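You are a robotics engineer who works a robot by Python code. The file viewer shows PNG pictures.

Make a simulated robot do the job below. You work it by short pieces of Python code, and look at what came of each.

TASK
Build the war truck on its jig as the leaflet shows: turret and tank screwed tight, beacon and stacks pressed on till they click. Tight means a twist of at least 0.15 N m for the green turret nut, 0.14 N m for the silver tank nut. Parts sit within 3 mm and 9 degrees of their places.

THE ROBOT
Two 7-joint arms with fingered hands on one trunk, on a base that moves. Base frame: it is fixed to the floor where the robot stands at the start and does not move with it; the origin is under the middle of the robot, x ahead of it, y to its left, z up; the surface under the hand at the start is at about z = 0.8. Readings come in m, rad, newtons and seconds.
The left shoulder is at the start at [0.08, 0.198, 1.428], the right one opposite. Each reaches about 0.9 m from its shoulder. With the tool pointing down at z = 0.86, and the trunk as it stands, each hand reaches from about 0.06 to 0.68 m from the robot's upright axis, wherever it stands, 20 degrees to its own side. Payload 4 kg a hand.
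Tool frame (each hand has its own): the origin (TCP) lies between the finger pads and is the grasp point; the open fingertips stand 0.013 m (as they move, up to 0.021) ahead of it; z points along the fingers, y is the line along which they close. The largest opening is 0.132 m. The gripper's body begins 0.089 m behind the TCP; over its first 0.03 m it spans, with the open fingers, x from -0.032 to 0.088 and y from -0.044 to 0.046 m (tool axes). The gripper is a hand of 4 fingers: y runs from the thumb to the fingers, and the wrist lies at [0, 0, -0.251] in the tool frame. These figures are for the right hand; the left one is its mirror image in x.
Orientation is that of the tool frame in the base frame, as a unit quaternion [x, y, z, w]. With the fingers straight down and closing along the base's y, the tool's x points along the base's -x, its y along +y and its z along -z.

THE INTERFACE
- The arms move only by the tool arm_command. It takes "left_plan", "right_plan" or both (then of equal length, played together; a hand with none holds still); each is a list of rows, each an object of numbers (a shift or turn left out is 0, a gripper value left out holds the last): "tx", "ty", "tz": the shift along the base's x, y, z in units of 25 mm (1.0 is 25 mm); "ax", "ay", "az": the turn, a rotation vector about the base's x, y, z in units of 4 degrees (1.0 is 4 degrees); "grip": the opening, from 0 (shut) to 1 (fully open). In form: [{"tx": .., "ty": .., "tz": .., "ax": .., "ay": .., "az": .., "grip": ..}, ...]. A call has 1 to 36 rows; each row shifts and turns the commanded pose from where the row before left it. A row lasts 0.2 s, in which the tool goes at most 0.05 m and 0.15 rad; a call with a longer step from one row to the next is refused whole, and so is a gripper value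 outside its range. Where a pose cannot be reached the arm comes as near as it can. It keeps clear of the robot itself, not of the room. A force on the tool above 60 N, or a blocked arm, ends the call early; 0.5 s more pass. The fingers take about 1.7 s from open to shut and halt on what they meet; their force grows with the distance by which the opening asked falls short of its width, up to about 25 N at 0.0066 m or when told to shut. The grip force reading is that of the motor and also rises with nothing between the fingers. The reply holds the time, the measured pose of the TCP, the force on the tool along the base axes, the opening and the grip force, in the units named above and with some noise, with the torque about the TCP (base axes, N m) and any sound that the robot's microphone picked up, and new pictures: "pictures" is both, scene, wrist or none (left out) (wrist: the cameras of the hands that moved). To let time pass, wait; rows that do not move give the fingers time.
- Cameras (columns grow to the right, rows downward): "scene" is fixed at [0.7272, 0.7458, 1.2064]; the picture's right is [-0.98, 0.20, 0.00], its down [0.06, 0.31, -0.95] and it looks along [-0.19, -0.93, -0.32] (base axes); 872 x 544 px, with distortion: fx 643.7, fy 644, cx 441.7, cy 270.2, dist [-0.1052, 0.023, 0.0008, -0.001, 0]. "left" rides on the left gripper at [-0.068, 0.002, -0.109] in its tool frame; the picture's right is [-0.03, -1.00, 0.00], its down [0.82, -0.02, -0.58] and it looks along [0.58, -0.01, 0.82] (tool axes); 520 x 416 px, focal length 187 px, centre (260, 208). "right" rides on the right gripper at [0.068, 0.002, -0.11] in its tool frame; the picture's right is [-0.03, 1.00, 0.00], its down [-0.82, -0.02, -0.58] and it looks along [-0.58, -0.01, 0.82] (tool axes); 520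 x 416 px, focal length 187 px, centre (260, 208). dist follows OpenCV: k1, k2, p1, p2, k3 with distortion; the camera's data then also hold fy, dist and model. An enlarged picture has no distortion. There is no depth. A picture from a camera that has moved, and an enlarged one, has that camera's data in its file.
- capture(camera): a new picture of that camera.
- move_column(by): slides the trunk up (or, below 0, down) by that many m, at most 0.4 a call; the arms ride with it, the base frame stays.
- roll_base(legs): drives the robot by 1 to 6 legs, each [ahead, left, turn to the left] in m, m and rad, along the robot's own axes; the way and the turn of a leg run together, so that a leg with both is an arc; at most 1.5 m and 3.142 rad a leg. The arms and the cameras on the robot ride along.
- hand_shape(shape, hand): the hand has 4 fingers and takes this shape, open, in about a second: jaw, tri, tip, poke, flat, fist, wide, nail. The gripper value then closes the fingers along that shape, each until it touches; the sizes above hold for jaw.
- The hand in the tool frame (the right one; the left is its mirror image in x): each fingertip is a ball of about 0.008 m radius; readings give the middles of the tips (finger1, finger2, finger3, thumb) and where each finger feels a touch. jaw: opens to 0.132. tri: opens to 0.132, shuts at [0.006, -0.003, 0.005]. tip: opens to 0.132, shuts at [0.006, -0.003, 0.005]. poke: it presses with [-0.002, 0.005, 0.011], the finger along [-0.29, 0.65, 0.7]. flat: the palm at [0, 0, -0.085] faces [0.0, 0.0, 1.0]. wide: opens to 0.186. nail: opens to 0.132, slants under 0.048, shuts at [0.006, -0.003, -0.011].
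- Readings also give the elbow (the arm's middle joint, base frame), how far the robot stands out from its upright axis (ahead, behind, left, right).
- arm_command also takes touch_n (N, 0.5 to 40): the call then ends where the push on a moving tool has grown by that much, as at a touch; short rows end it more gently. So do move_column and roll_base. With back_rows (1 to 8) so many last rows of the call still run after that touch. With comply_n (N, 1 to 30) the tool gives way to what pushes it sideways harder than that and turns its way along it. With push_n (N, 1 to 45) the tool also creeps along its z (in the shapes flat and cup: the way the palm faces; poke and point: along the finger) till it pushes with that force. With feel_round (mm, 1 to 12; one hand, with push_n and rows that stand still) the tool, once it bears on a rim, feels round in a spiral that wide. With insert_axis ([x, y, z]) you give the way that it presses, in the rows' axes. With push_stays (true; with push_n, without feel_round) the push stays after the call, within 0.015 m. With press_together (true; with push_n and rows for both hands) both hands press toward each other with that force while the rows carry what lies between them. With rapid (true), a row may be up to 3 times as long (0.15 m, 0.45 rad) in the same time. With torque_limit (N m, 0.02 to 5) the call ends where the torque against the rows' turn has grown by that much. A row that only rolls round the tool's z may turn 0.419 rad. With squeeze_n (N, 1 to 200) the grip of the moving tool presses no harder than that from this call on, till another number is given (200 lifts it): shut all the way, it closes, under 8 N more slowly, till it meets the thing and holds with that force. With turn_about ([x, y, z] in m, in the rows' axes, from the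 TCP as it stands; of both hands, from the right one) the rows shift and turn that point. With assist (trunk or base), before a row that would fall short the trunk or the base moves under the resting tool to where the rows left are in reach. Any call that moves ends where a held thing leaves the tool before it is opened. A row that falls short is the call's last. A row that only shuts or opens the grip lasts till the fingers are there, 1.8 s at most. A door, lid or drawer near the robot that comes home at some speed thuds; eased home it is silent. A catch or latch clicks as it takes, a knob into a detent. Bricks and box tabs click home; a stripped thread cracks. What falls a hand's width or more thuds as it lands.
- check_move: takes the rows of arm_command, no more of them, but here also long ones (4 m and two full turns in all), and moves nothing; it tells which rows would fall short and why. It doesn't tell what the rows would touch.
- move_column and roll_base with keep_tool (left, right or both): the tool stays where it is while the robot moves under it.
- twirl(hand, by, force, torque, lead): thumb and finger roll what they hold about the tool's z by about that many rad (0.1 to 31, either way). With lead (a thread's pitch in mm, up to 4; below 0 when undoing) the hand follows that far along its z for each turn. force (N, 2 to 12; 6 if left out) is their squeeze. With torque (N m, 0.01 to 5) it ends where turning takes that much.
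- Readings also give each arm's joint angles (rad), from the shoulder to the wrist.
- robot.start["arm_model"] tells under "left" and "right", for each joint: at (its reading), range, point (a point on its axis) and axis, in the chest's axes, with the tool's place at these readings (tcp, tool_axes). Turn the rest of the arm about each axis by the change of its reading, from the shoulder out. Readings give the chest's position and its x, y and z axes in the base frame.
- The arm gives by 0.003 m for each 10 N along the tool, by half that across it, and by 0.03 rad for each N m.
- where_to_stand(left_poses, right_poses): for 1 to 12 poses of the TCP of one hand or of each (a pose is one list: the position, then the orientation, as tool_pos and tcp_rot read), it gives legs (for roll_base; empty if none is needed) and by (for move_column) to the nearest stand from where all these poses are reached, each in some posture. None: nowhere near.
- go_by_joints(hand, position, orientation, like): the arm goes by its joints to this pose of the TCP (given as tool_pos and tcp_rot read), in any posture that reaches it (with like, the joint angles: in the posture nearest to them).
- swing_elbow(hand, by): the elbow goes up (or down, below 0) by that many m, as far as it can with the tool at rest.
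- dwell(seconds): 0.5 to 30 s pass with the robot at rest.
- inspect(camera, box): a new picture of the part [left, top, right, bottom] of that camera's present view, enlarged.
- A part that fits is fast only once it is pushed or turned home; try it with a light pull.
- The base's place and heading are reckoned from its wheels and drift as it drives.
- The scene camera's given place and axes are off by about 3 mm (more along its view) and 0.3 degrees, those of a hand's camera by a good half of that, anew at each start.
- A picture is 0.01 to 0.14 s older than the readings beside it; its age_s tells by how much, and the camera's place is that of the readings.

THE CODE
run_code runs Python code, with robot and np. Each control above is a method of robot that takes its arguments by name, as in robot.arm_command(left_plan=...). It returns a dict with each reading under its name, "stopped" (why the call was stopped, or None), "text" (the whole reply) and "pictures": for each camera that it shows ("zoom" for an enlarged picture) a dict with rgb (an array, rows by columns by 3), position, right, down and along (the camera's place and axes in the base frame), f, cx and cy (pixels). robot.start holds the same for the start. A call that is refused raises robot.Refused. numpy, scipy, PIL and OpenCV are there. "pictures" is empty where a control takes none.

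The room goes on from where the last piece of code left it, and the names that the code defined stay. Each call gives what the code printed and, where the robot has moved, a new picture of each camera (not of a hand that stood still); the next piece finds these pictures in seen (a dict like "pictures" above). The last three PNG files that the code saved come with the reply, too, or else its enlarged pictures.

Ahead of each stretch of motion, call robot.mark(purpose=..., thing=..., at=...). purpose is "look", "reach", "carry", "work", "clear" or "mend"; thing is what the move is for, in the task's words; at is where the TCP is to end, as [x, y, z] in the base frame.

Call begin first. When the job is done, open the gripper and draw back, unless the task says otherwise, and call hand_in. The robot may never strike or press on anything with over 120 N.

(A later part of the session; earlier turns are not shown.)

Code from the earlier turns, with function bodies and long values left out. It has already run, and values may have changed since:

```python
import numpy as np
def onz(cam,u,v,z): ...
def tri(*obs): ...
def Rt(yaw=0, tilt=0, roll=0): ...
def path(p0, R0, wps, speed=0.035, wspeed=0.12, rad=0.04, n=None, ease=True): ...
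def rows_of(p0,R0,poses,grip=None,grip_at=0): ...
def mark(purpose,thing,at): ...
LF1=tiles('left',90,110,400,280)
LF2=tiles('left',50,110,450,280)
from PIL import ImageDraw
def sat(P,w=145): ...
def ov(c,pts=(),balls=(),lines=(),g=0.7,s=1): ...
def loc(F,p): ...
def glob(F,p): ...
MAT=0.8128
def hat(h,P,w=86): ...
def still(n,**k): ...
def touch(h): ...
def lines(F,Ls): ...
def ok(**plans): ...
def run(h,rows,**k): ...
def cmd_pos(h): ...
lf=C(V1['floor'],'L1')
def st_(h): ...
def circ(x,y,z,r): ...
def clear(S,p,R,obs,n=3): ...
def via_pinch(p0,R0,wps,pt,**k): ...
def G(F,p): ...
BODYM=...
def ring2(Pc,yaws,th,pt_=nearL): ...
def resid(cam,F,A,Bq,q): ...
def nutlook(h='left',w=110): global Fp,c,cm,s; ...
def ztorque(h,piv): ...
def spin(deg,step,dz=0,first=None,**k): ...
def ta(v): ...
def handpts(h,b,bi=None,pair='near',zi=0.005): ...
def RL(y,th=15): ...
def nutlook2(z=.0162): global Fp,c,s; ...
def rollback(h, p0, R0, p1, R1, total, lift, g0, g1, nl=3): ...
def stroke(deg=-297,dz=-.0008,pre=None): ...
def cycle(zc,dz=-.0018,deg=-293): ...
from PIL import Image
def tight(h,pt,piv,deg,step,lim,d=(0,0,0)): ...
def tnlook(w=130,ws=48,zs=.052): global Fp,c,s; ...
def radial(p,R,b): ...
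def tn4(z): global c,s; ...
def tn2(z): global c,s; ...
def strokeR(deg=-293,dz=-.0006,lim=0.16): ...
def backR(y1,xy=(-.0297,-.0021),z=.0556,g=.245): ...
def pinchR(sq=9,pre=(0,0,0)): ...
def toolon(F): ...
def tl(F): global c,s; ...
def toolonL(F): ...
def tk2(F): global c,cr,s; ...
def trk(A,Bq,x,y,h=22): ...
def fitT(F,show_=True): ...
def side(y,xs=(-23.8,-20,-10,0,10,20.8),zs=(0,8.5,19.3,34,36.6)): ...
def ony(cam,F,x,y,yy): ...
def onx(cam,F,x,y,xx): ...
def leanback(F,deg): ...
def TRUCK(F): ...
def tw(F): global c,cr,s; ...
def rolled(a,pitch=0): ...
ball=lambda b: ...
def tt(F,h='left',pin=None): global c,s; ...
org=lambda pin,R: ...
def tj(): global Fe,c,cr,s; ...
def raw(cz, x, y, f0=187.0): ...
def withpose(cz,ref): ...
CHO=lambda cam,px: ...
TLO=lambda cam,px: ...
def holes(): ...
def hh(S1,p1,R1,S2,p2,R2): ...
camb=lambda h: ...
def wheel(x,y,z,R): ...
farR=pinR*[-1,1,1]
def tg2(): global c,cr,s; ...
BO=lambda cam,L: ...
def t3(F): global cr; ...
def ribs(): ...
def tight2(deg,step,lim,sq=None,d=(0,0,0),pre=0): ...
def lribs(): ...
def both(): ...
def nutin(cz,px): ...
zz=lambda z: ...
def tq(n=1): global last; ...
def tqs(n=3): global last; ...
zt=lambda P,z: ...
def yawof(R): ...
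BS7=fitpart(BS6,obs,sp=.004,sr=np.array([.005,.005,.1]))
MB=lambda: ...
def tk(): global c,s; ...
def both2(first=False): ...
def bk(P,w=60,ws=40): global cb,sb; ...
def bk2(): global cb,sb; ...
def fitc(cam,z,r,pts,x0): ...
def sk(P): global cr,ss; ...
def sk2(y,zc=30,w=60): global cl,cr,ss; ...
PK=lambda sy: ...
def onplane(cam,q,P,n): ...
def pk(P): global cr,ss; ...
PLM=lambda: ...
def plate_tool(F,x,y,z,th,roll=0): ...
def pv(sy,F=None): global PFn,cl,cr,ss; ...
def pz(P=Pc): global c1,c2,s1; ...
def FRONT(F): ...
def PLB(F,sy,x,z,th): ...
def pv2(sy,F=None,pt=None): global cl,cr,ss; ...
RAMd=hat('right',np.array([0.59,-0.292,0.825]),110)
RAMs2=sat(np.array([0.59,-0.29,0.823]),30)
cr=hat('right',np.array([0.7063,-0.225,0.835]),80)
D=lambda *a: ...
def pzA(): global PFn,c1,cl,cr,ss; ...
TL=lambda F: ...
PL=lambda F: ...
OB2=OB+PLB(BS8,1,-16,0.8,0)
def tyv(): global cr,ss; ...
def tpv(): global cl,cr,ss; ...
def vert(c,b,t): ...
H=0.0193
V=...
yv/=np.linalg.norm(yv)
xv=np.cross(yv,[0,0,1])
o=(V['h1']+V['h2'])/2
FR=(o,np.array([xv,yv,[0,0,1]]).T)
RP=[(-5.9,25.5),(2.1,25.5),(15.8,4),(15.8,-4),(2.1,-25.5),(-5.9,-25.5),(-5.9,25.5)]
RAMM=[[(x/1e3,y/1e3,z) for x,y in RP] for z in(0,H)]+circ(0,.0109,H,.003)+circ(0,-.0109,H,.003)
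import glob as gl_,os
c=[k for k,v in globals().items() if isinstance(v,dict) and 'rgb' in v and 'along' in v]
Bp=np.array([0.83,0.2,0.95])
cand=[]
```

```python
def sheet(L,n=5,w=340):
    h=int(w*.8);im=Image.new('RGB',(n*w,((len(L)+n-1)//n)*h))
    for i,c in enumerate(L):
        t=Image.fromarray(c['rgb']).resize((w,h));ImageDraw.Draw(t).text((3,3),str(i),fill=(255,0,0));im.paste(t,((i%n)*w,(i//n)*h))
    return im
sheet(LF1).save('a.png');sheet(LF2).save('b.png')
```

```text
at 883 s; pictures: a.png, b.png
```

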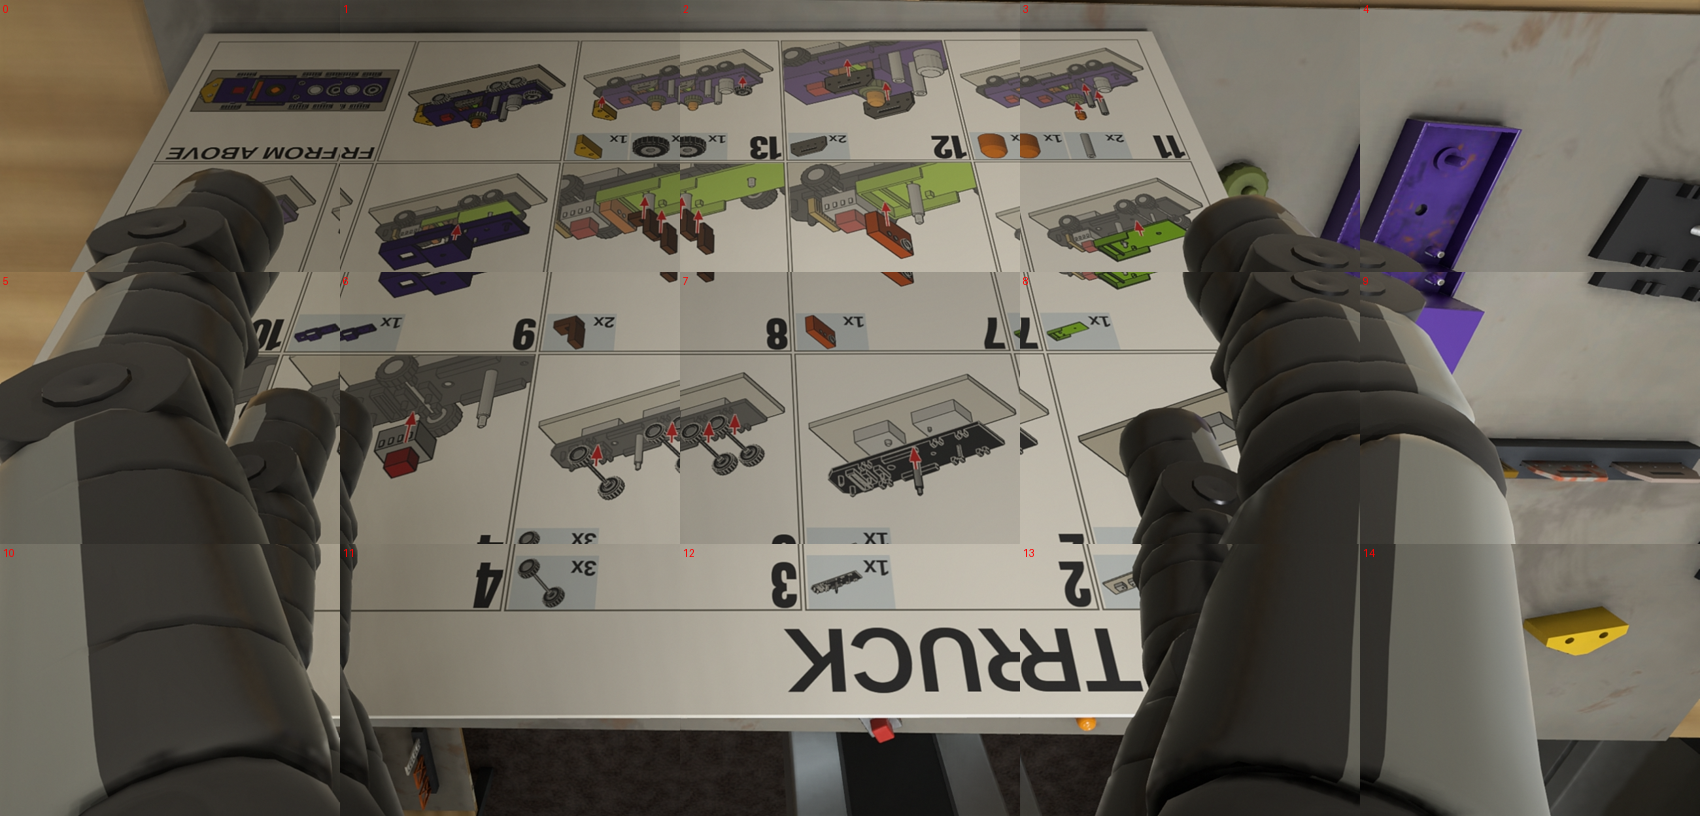

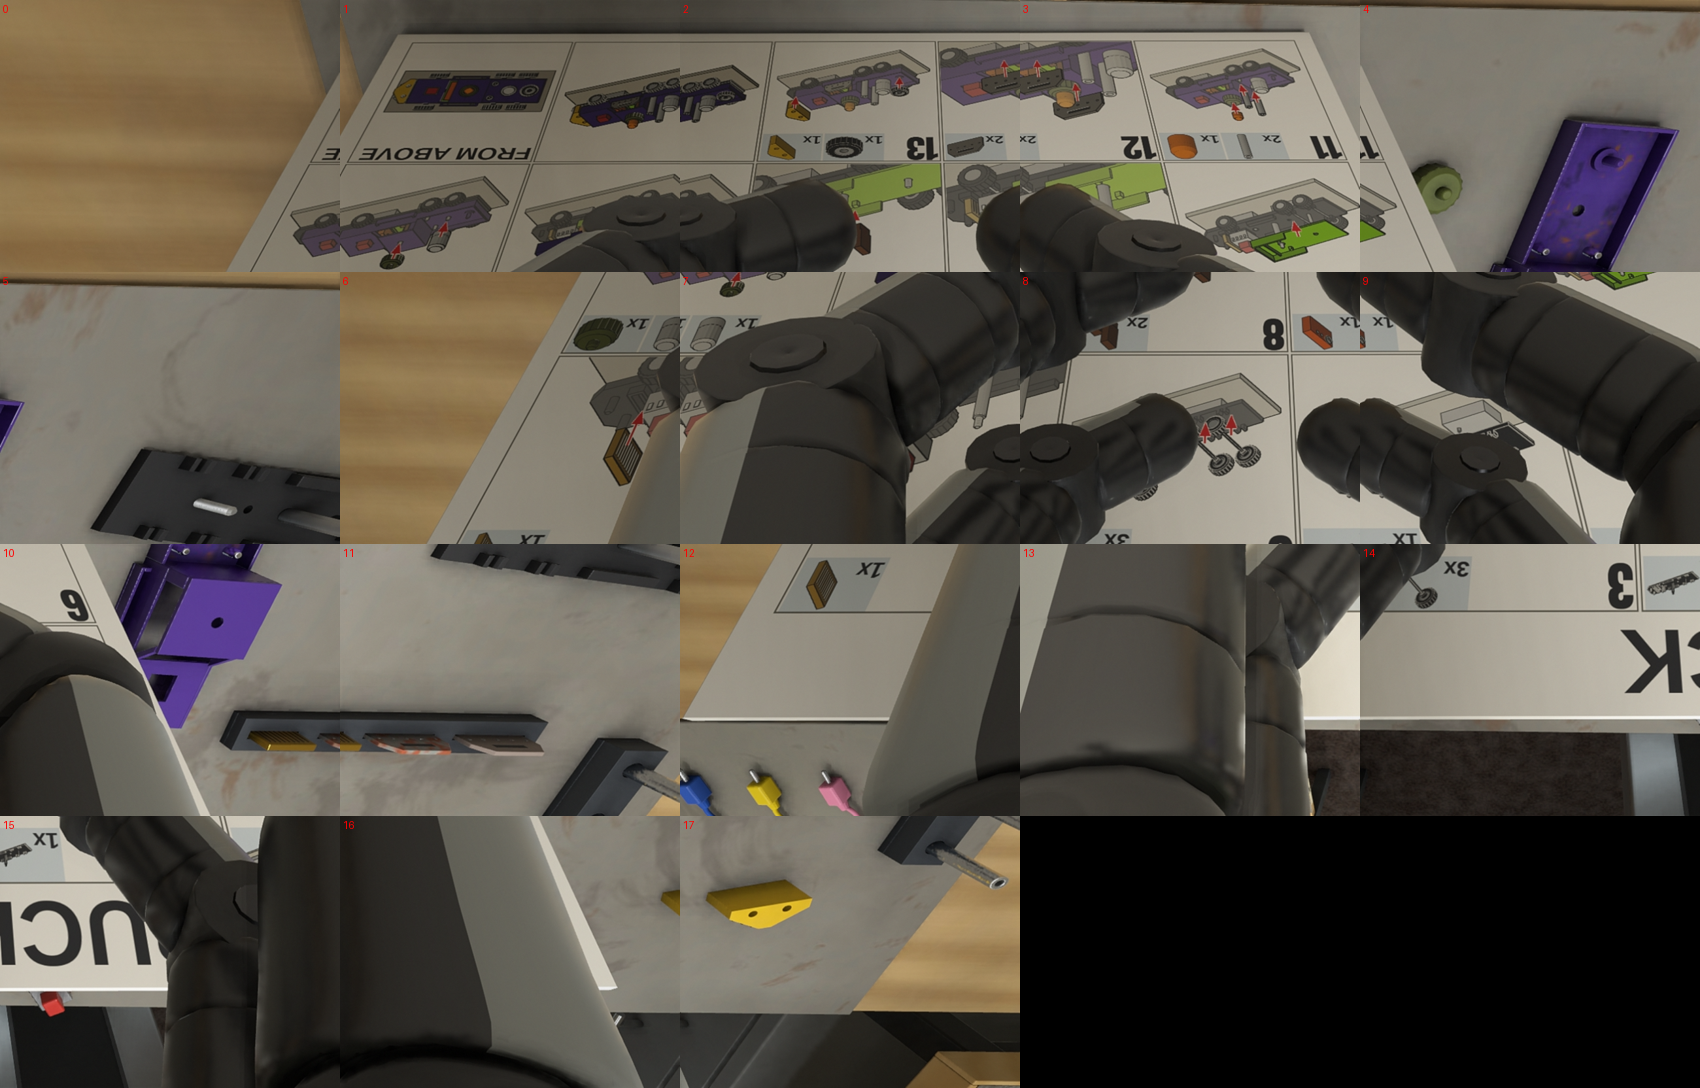

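```python
Image.fromarray(LF2[2]['rgb']).crop((100,50,420,260)).rotate(180).resize((1440,945),Image.BICUBIC).save('a.png')
Image.fromarray(LF2[1]['rgb']).crop((50,70,520,230)).rotate(180).resize((1692,576),Image.BICUBIC).save('b.png')
```

```text
at 883 s; pictures: a.png, b.png
```

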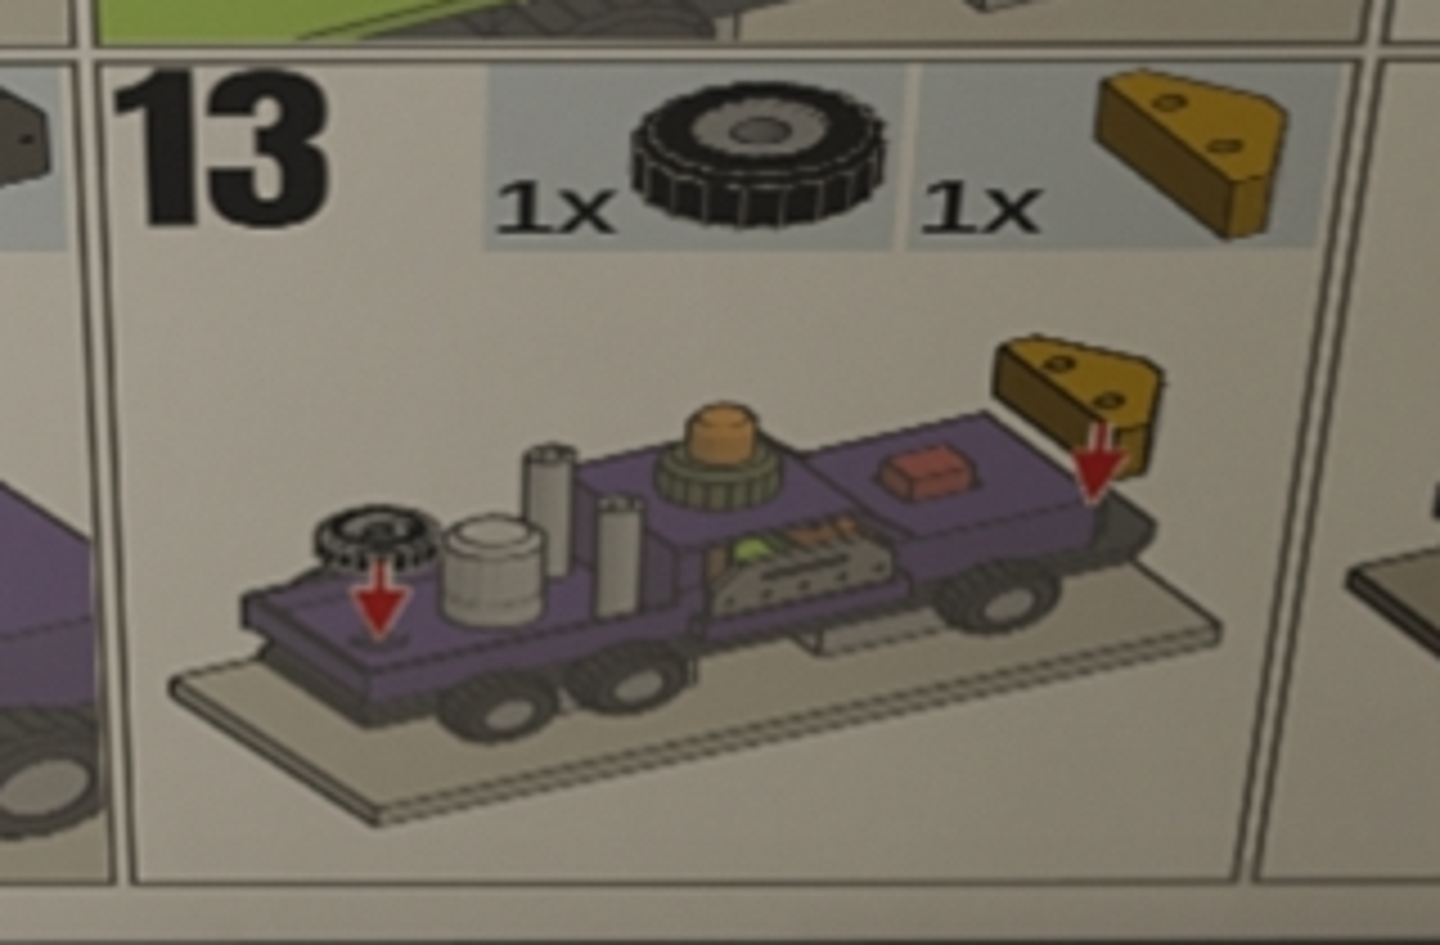

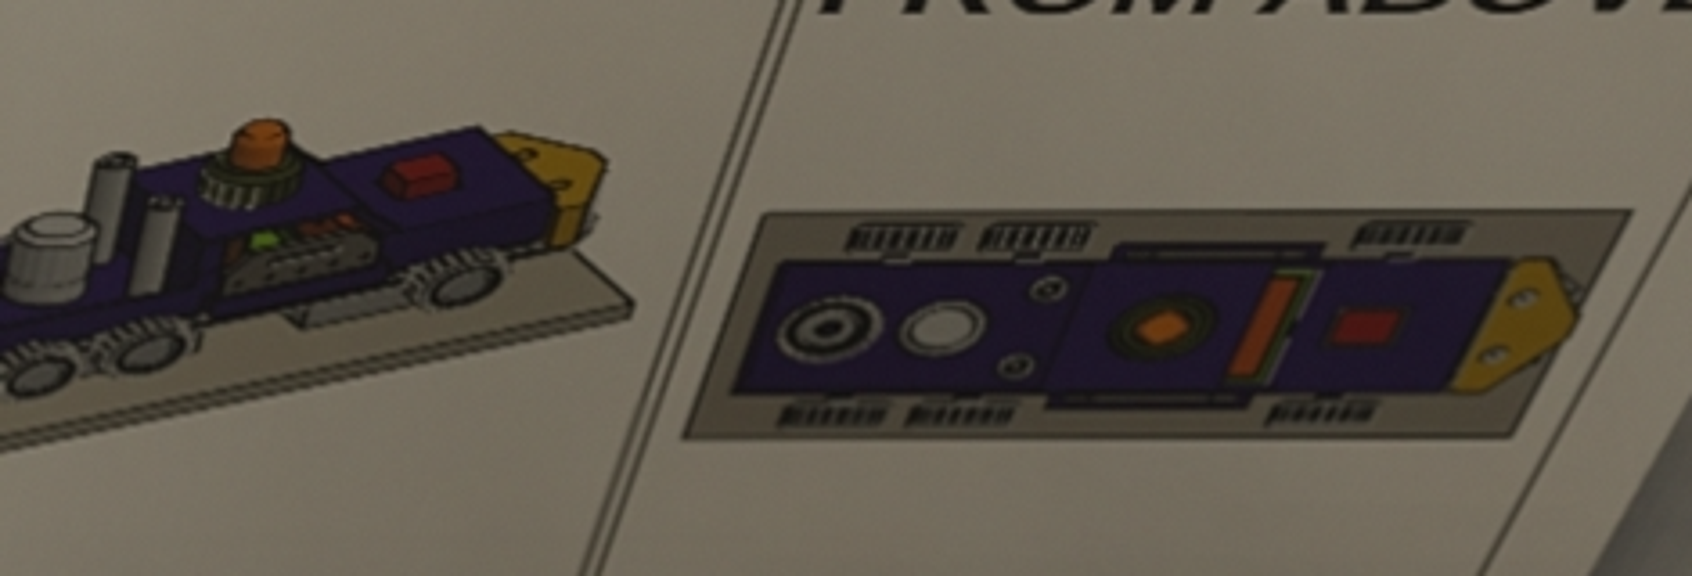

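```python
p0,R0=st_('right');pb=p0+R0@farR
Rg=Rt(15.2);PR=glob(FR,np.array([-0.0008,0,0.0125]))
wps=[(pb+[0,0.002,0.035],R0),(G(BS7,[-75,0,95]),R0),(G(BS7,[30,0,98]),Rt(80))]
ps=via_pinch(p0,R0,wps,farR,speed=0.028,wspeed=0.12,rad=[0.015,0.04])
for i,(p,R) in enumerate(ps): print(i,(loc(BS7,p+R@farR)*1000).round(1),clear(handpts('right',.023)+camb('right'),p,R,OB2,1))
rows=rows_of(p0,R0,ps)
if ok(right_plan=rows):
    mark('reach','yellow ram',PR-Rg@farR)
    run('right',rows+still(1))
    NS=hat('right',G(BS7,[80,0,5]),70)
    PINS=circ(.0847,.0109,.0035,.0025)+circ(.0847,-.0109,.0035,.0025)
    ov(NS,s=2,g=.5,lines=lines(BS7,BODYM[:2]+PINS)).save('a.png')
    cl=hat('left',G(BS7,[-81,0,12]),50);ov(cl,s=2,g=.45).save('b.png')
    ss=sat(G(BS7,[-81,0,12]),20);ov(ss,s=1,g=.5).save('c.png')
```

```text
0 [-117.8   -0.    31.9] [(np.float64(8.7), 'bed', [21.0, 24.0, 13.0])]
1 [-117.9   -0.1   51.6] [(np.float64(16.3), 'tank', [18.0, 23.0, 5.0])]
2 [-101.9   -0.1   73. ] [(np.float64(27.4), 'tank', [21.0, 24.0, 13.0])]
3 [-79.2  -0.   88.2] [(np.float64(27.6), 'stacks', [21.0, -24.0, 13.0])]
4 [-52.8  -0.   95.4] [(np.float64(24.6), 'beacon', [21.0, -24.0, 13.0])]
5 [-25.4  -0.   96.4] [(np.float64(24.2), 'beacon', [15.0, -24.0, 13.0])]
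6 [ 2.   0.  97.2] [(np.float64(26.0), 'beacon', [-18.0, 23.0, 5.0])]
7 [21.8 -0.  97.8] [(np.float64(27.5), 'beacon', [-21.0, 24.0, 13.0])]
8 [30.  0. 98.] [(np.float64(30.7), 'beacon', [-21.0, 24.0, 13.0])]
t 885.7 stopped: None
right [ 0.5843 -0.0102  0.9572] yaw,pitch,roll [80.3  0.1 -0.2] F [ 0.1 -0.3  0.7] M [ 0.03 -0.01 -0.01] w 0.0301 gf 0.1 q [-0.4  -0.38  1.14  1.24  2.01  2.67 -0.55]
["right joints allow a turn about the tool's z of: [3.665, -2.618]"]
at 886 s; pictures: scene, right, a.png, b.png, c.png
```

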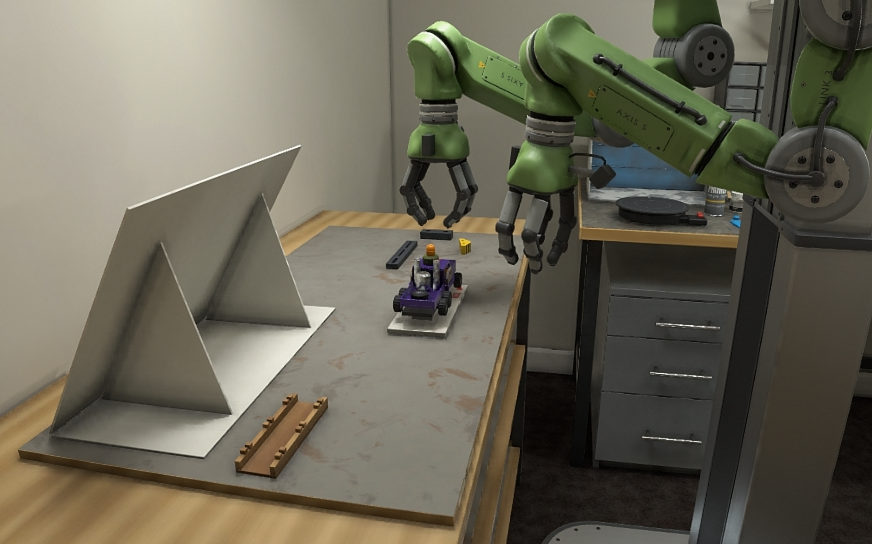

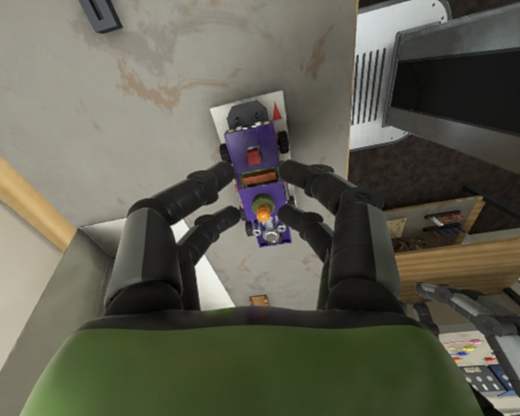

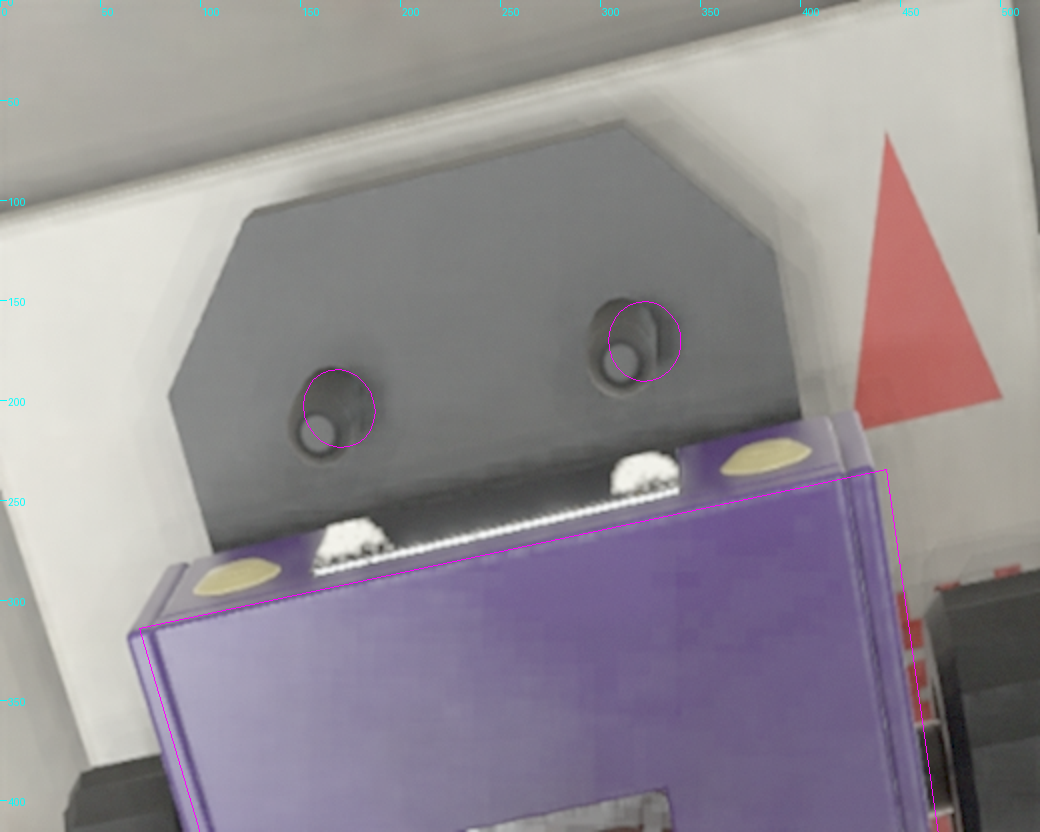

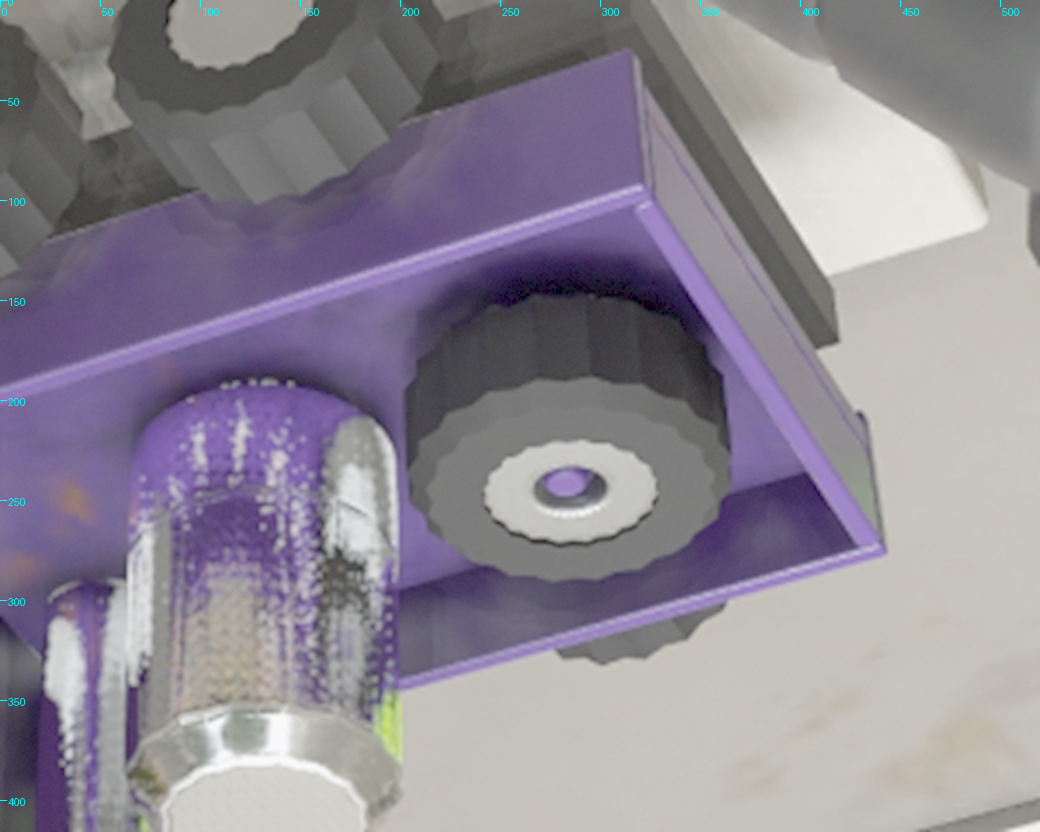

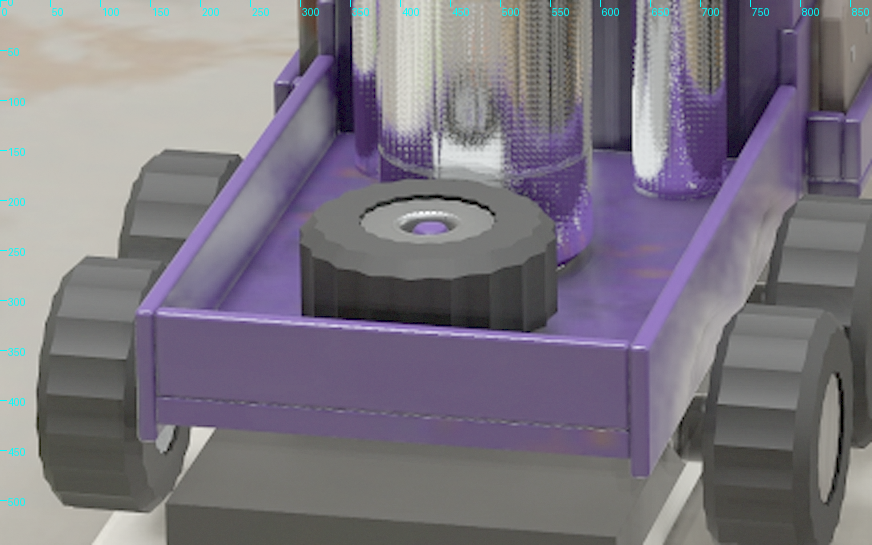

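```python
zb=lambda z:G(BS7,[80,0,z])[2]
for nm,(x,y,z) in dict(pL=(317,434,3.5),pR=(620,363,3.5),bL=(333,405,-8.3),bR=(623,337,-8.3),hL=(128,636,19.3),hR=(874,469,19.3),fL=(170,565,0),fR=(857,411,0),nL=(251,218,-8.3),nR=(625,128,-8.3),cL=(171,397,-8.3),cR=(773,253,-8.3)).items(): print(nm,(loc(BS7,onz(NS,x/2,y/2,zb(z)))*1000).round(1))
p0,R0=st_('right');pb=p0+R0@farR
wps=[(PR+[0.002,0.03,0.065],Rt(20)),(PR+[0,0,0.030],Rg)]
ps=via_pinch(p0,R0,wps,farR,speed=0.028,wspeed=0.12,rad=0.04)
for i,(p,R) in enumerate(ps): print(i,(p+R@farR).round(3),clear(handpts('right',.039)+camb('right'),p,R,OB2,1))
rows=rows_of(p0,R0,ps,grip=0.062/0.132,grip_at=2)
if ok(right_plan=rows):
    run('right',rows+still(1))
def rv(F):
    global cr,ss
    cr=hat('right',glob(F,np.array([0.003,0,.012])),130);ss=sat(glob(F,np.array([0.003,0,.018])),60)
    ov(cr,s=2,g=.7,lines=lines(F,RAMM),pts=[cr['tp']+cr['tR']@farR]).save('a.png');ov(ss,s=2,g=.6,lines=lines(F,RAMM)).save('b.png')
    print('pinch in ram',(loc(F,cr['tp']+cr['tR']@farR)*1000).round(1),(loc(F,cmd_pos('right')+cr['tR']@farR)*1000).round(1))
rv(FR)
```

```text
pL [83.5 12.9  3.5]
pR [83.7 -8.9  3.4]
bL [83.2 12.9 -8.3]
bR [83.5 -9.  -8.4]
hL [76.3 26.4 19.4]
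hR [ 76.8 -24.7  19.2]
fL [76.5 26.3  0.1]
fR [ 76.8 -24.7  -0.1]
nL [96.2 15.4 -8.3]
nR [ 96.4 -11.8  -8.4]
cL [86.1 24.5 -8.2]
cR [ 86.7 -20.6  -8.4]
0 [ 0.588 -0.001  0.95 ] [(np.float64(40.3), 'beacon', [-18.0, 39.0, 5.0])]
1 [ 0.588 -0.019  0.946] [(np.float64(46.7), 'beacon', [-18.0, 39.0, 5.0])]
2 [ 0.589 -0.045  0.94 ] [(np.float64(53.1), 'engine', [-21.0, 40.0, 13.0])]
3 [ 0.59  -0.071  0.934] [(np.float64(52.3), 'sides', [-21.0, 40.0, 13.0])]
4 [ 0.591 -0.097  0.928] [(np.float64(55.6), 'sides', [-21.0, 40.0, 13.0])]
5 [ 0.592 -0.123  0.922] [(np.float64(66.3), 'sides', [-21.0, 45.0, 11.0])]
6 [ 0.593 -0.149  0.916] [(np.float64(79.6), 'sides', [-18.0, 56.0, -6.0])]
7 [ 0.594 -0.175  0.91 ] [(np.float64(94.8), 'sides', [-18.0, 56.0, -6.0])]
8 [ 0.595 -0.201  0.904] [(np.float64(112.9), 'sides', [-18.0, 58.0, -11.0])]
9 [ 0.596 -0.227  0.898] [(np.float64(131.7), 'sides', [-18.0, 64.0, -25.0])]
10 [ 0.597 -0.252  0.891] [(np.float64(150.2), 'sides', [-18.0, 68.0, -34.0])]
11 [ 0.596 -0.274  0.876] [(np.float64(164.6), 'sides', [-18.0, 68.0, -34.0])]
12 [ 0.596 -0.287  0.861] [(np.float64(173.4), 'sides', [-18.0, 68.0, -34.0])]
13 [ 0.595 -0.292  0.855] [(np.float64(177.5), 'sides', [-18.0, 68.0, -34.0])]
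t 889.5 stopped: None
right [ 0.5774 -0.2953  0.859 ] yaw,pitch,roll [14.9  0.  -0. ] F [ 0.9 -0.3  0.5] M [-0.01  0.01 -0.01] w 0.0618 gf 0.0 q [ 0.39 -0.26  0.67  1.44  2.26  2.36  0.04]
["right joints allow a turn about the tool's z of: [2.967, -3.316]"]
pinch in ram [-0.3 -1.3 41.6] [-0.8  0.1 42.3]
at 890 s; pictures: scene, right, a.png, b.png
```

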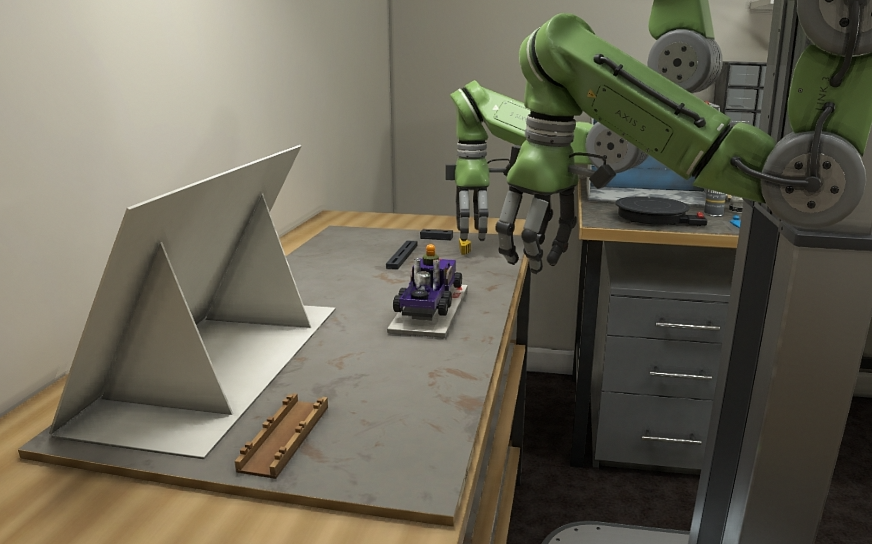

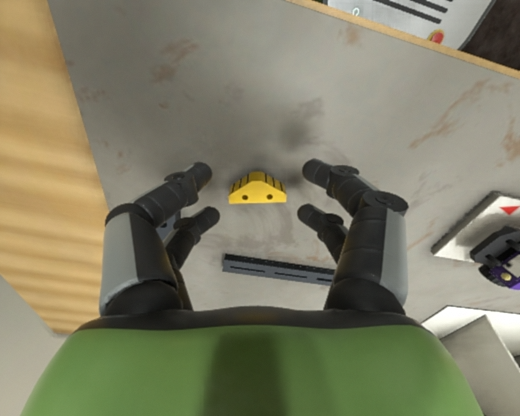

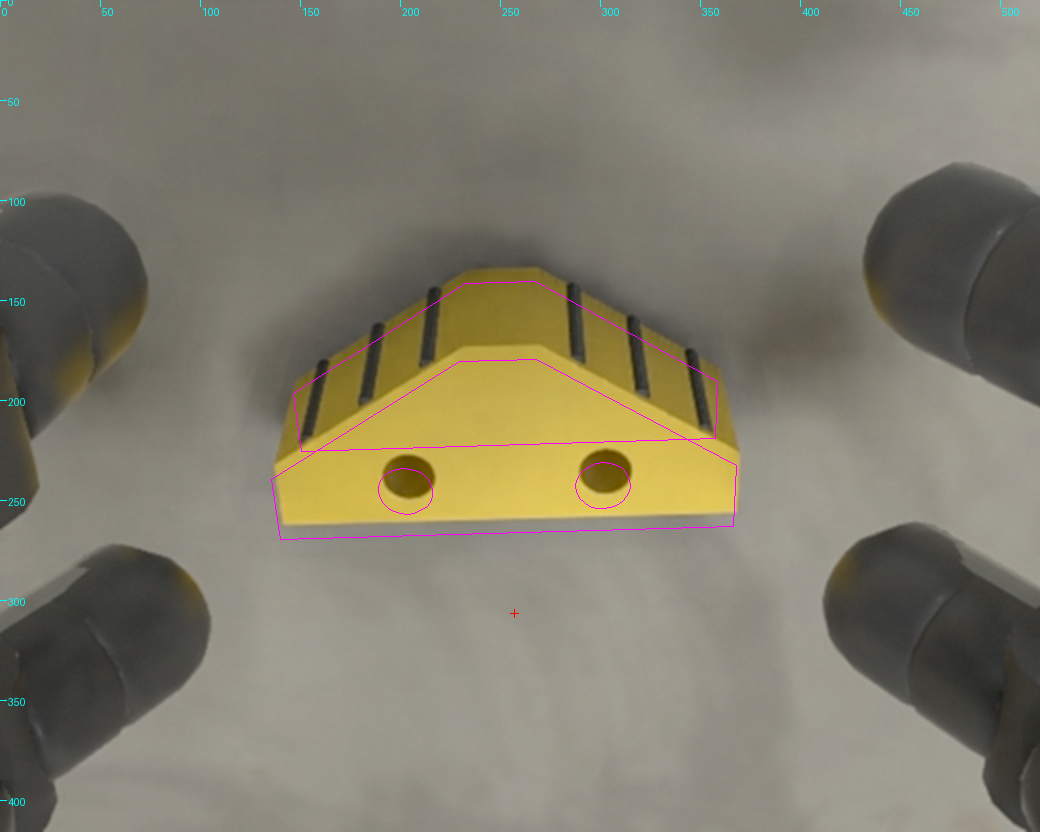

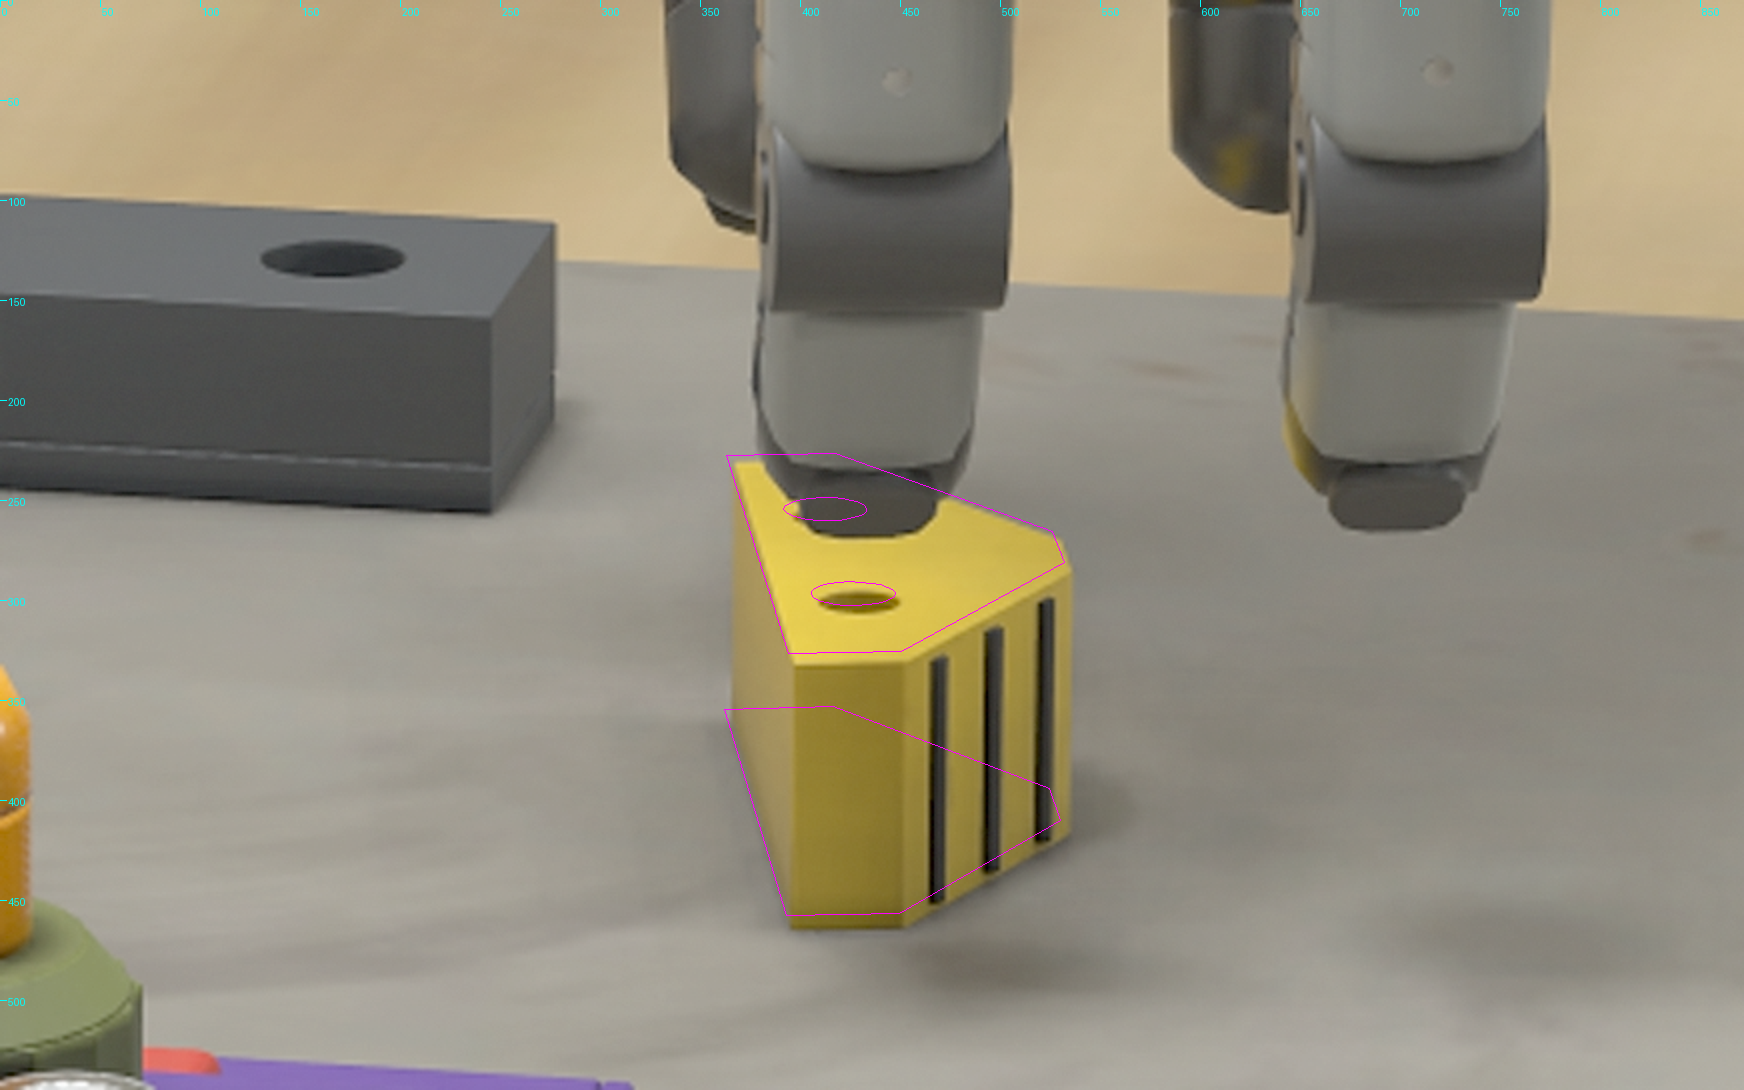

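```python
FR2=(glob(FR,np.array([0.0017,-0.0003,0])),FR[1])
d=FR[1]@np.array([0.0029,0.0006,-0.0287])
p0,R0=st_('right')
ps=path(p0,R0,[(p0+d*np.array([1,1,0.6]),R0),(p0+d,R0)],speed=0.007,rad=0.005)
run('right',rows_of(p0,R0,ps)+still(1),touch_n=3)
rv(FR2)
```

```text
t 891.4 stopped: None
right [ 0.575  -0.2967  0.8322] yaw,pitch,roll [14.9  0.   0.1] F [ 0.5  0.1 -1.2] M [0.01 0.   0.  ] w 0.0618 gf 0.1 q [ 0.4  -0.23  0.59  1.43  2.34  2.24  0.11]
["right joints allow a turn about the tool's z of: [2.967, -3.316]"]
pinch in ram [ 0.5  0.5 14.7] [ 0.4  1.  13.6]
at 891 s; pictures: scene, right, a.png, b.png
```

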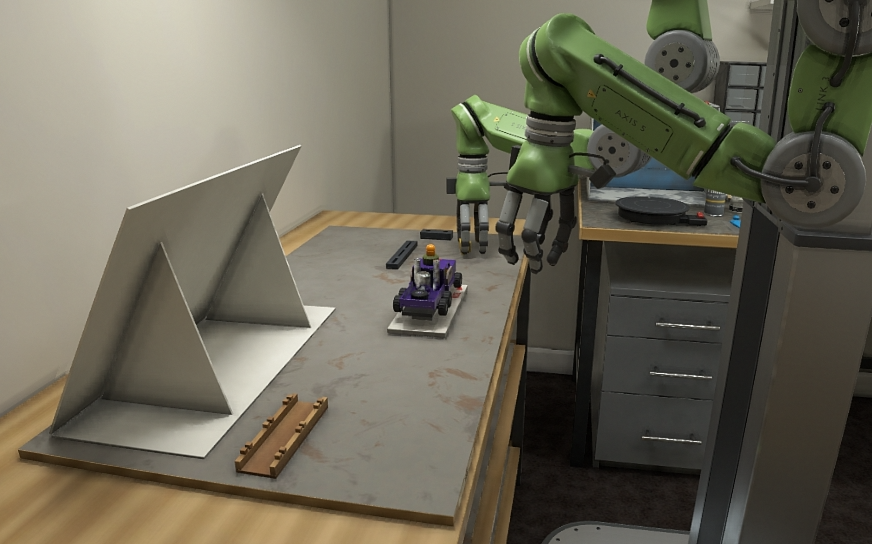

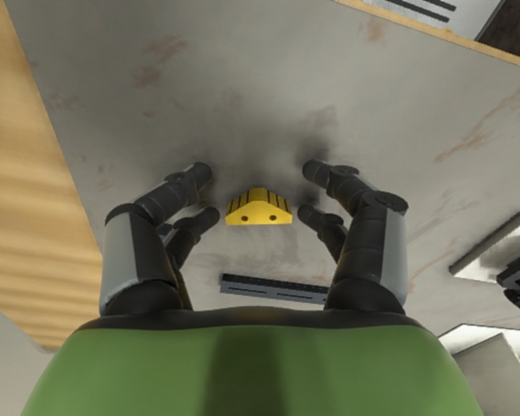

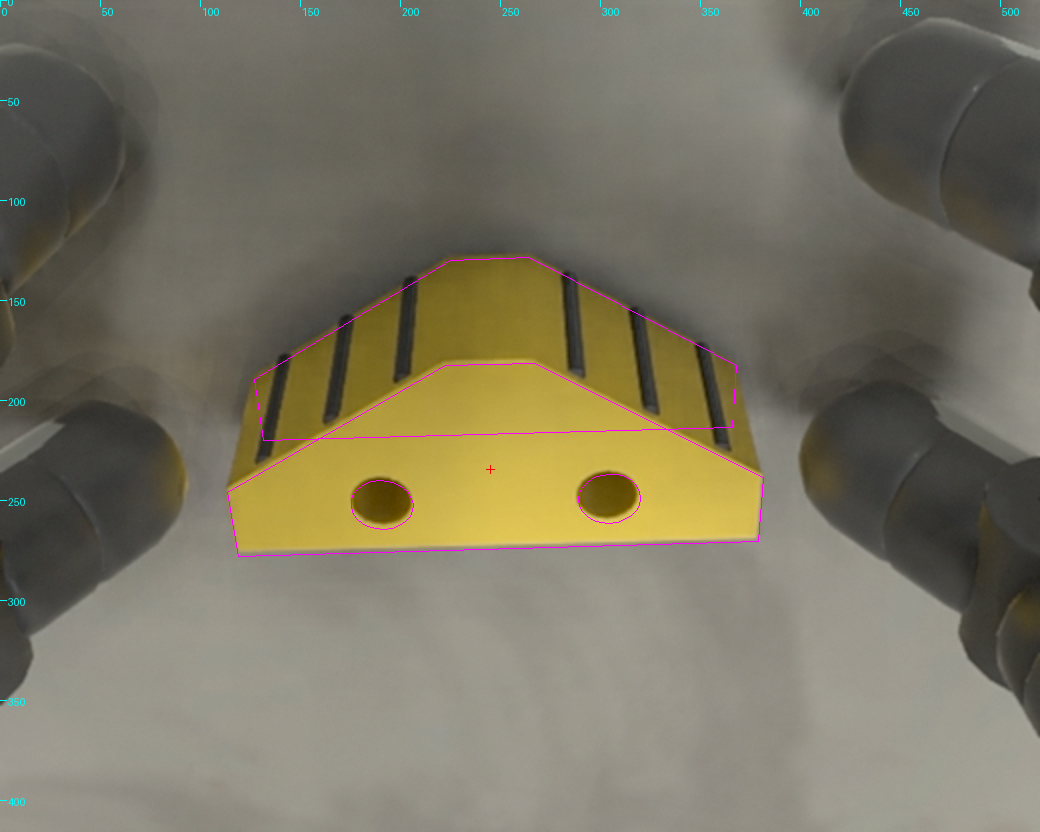

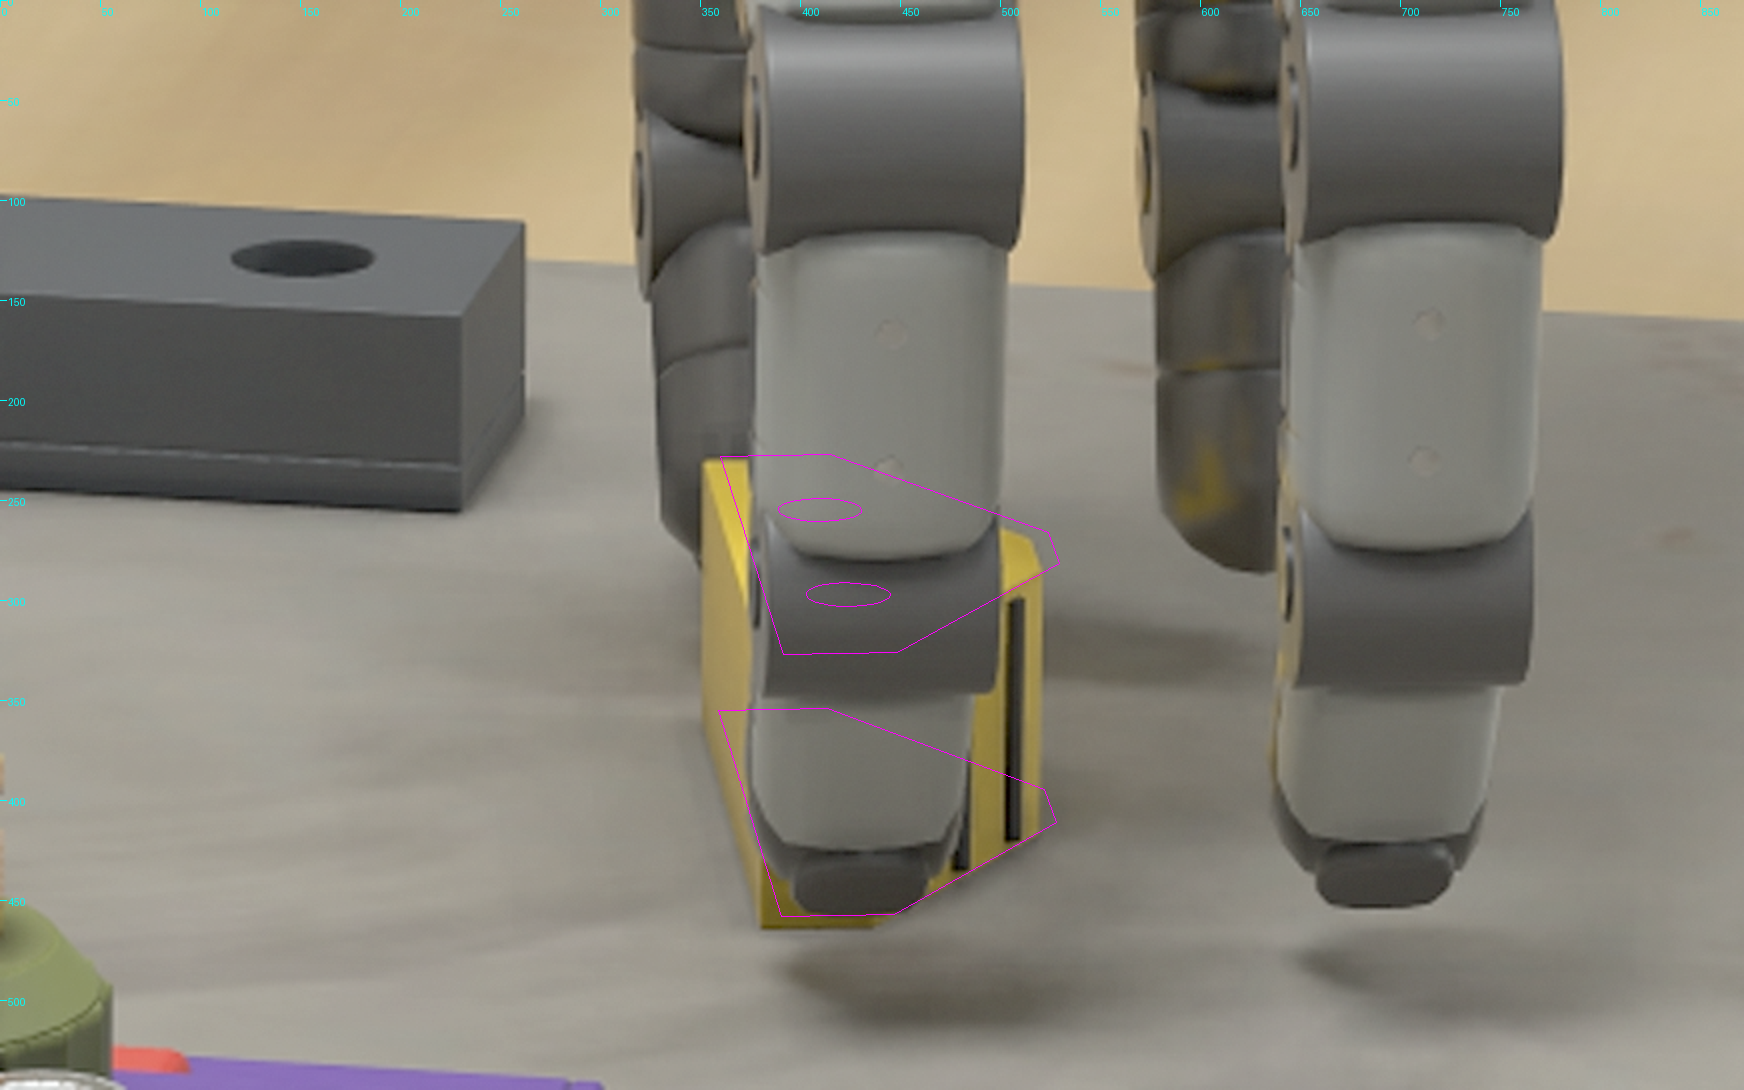

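```python
run('right',still(1,grip=0.0)+still(4),squeeze_n=6)
touch('right')
rv(FR2)
```

```text
t 897.4 stopped: None
right [ 0.5749 -0.2968  0.8322] yaw,pitch,roll [14.9  0.   0.1] F [-0.1  0.1  0.7] M [0.04 0.02 0.02] w 0.0114 gf 5.9 q [ 0.4  -0.23  0.59  1.43  2.34  2.24  0.11]
["right joints allow a turn about the tool's z of: [2.967, -3.316]"]
[[0.0181, 0.0059, 0.0068], [-0.0178, 0.0313, 0.0043], [-0.0178, -0.032, 0.0047], [0.0195, -0.0032, 0.005]] ['right_touch: [-, [-0.018, 0.0247, 0.0051], [-0.0177, -0.0262, 0.0057], -]']
pinch in ram [ 0.7  0.6 14.7] [ 0.2  0.8 13.6]
at 900 s; pictures: scene, right, a.png, b.png
```

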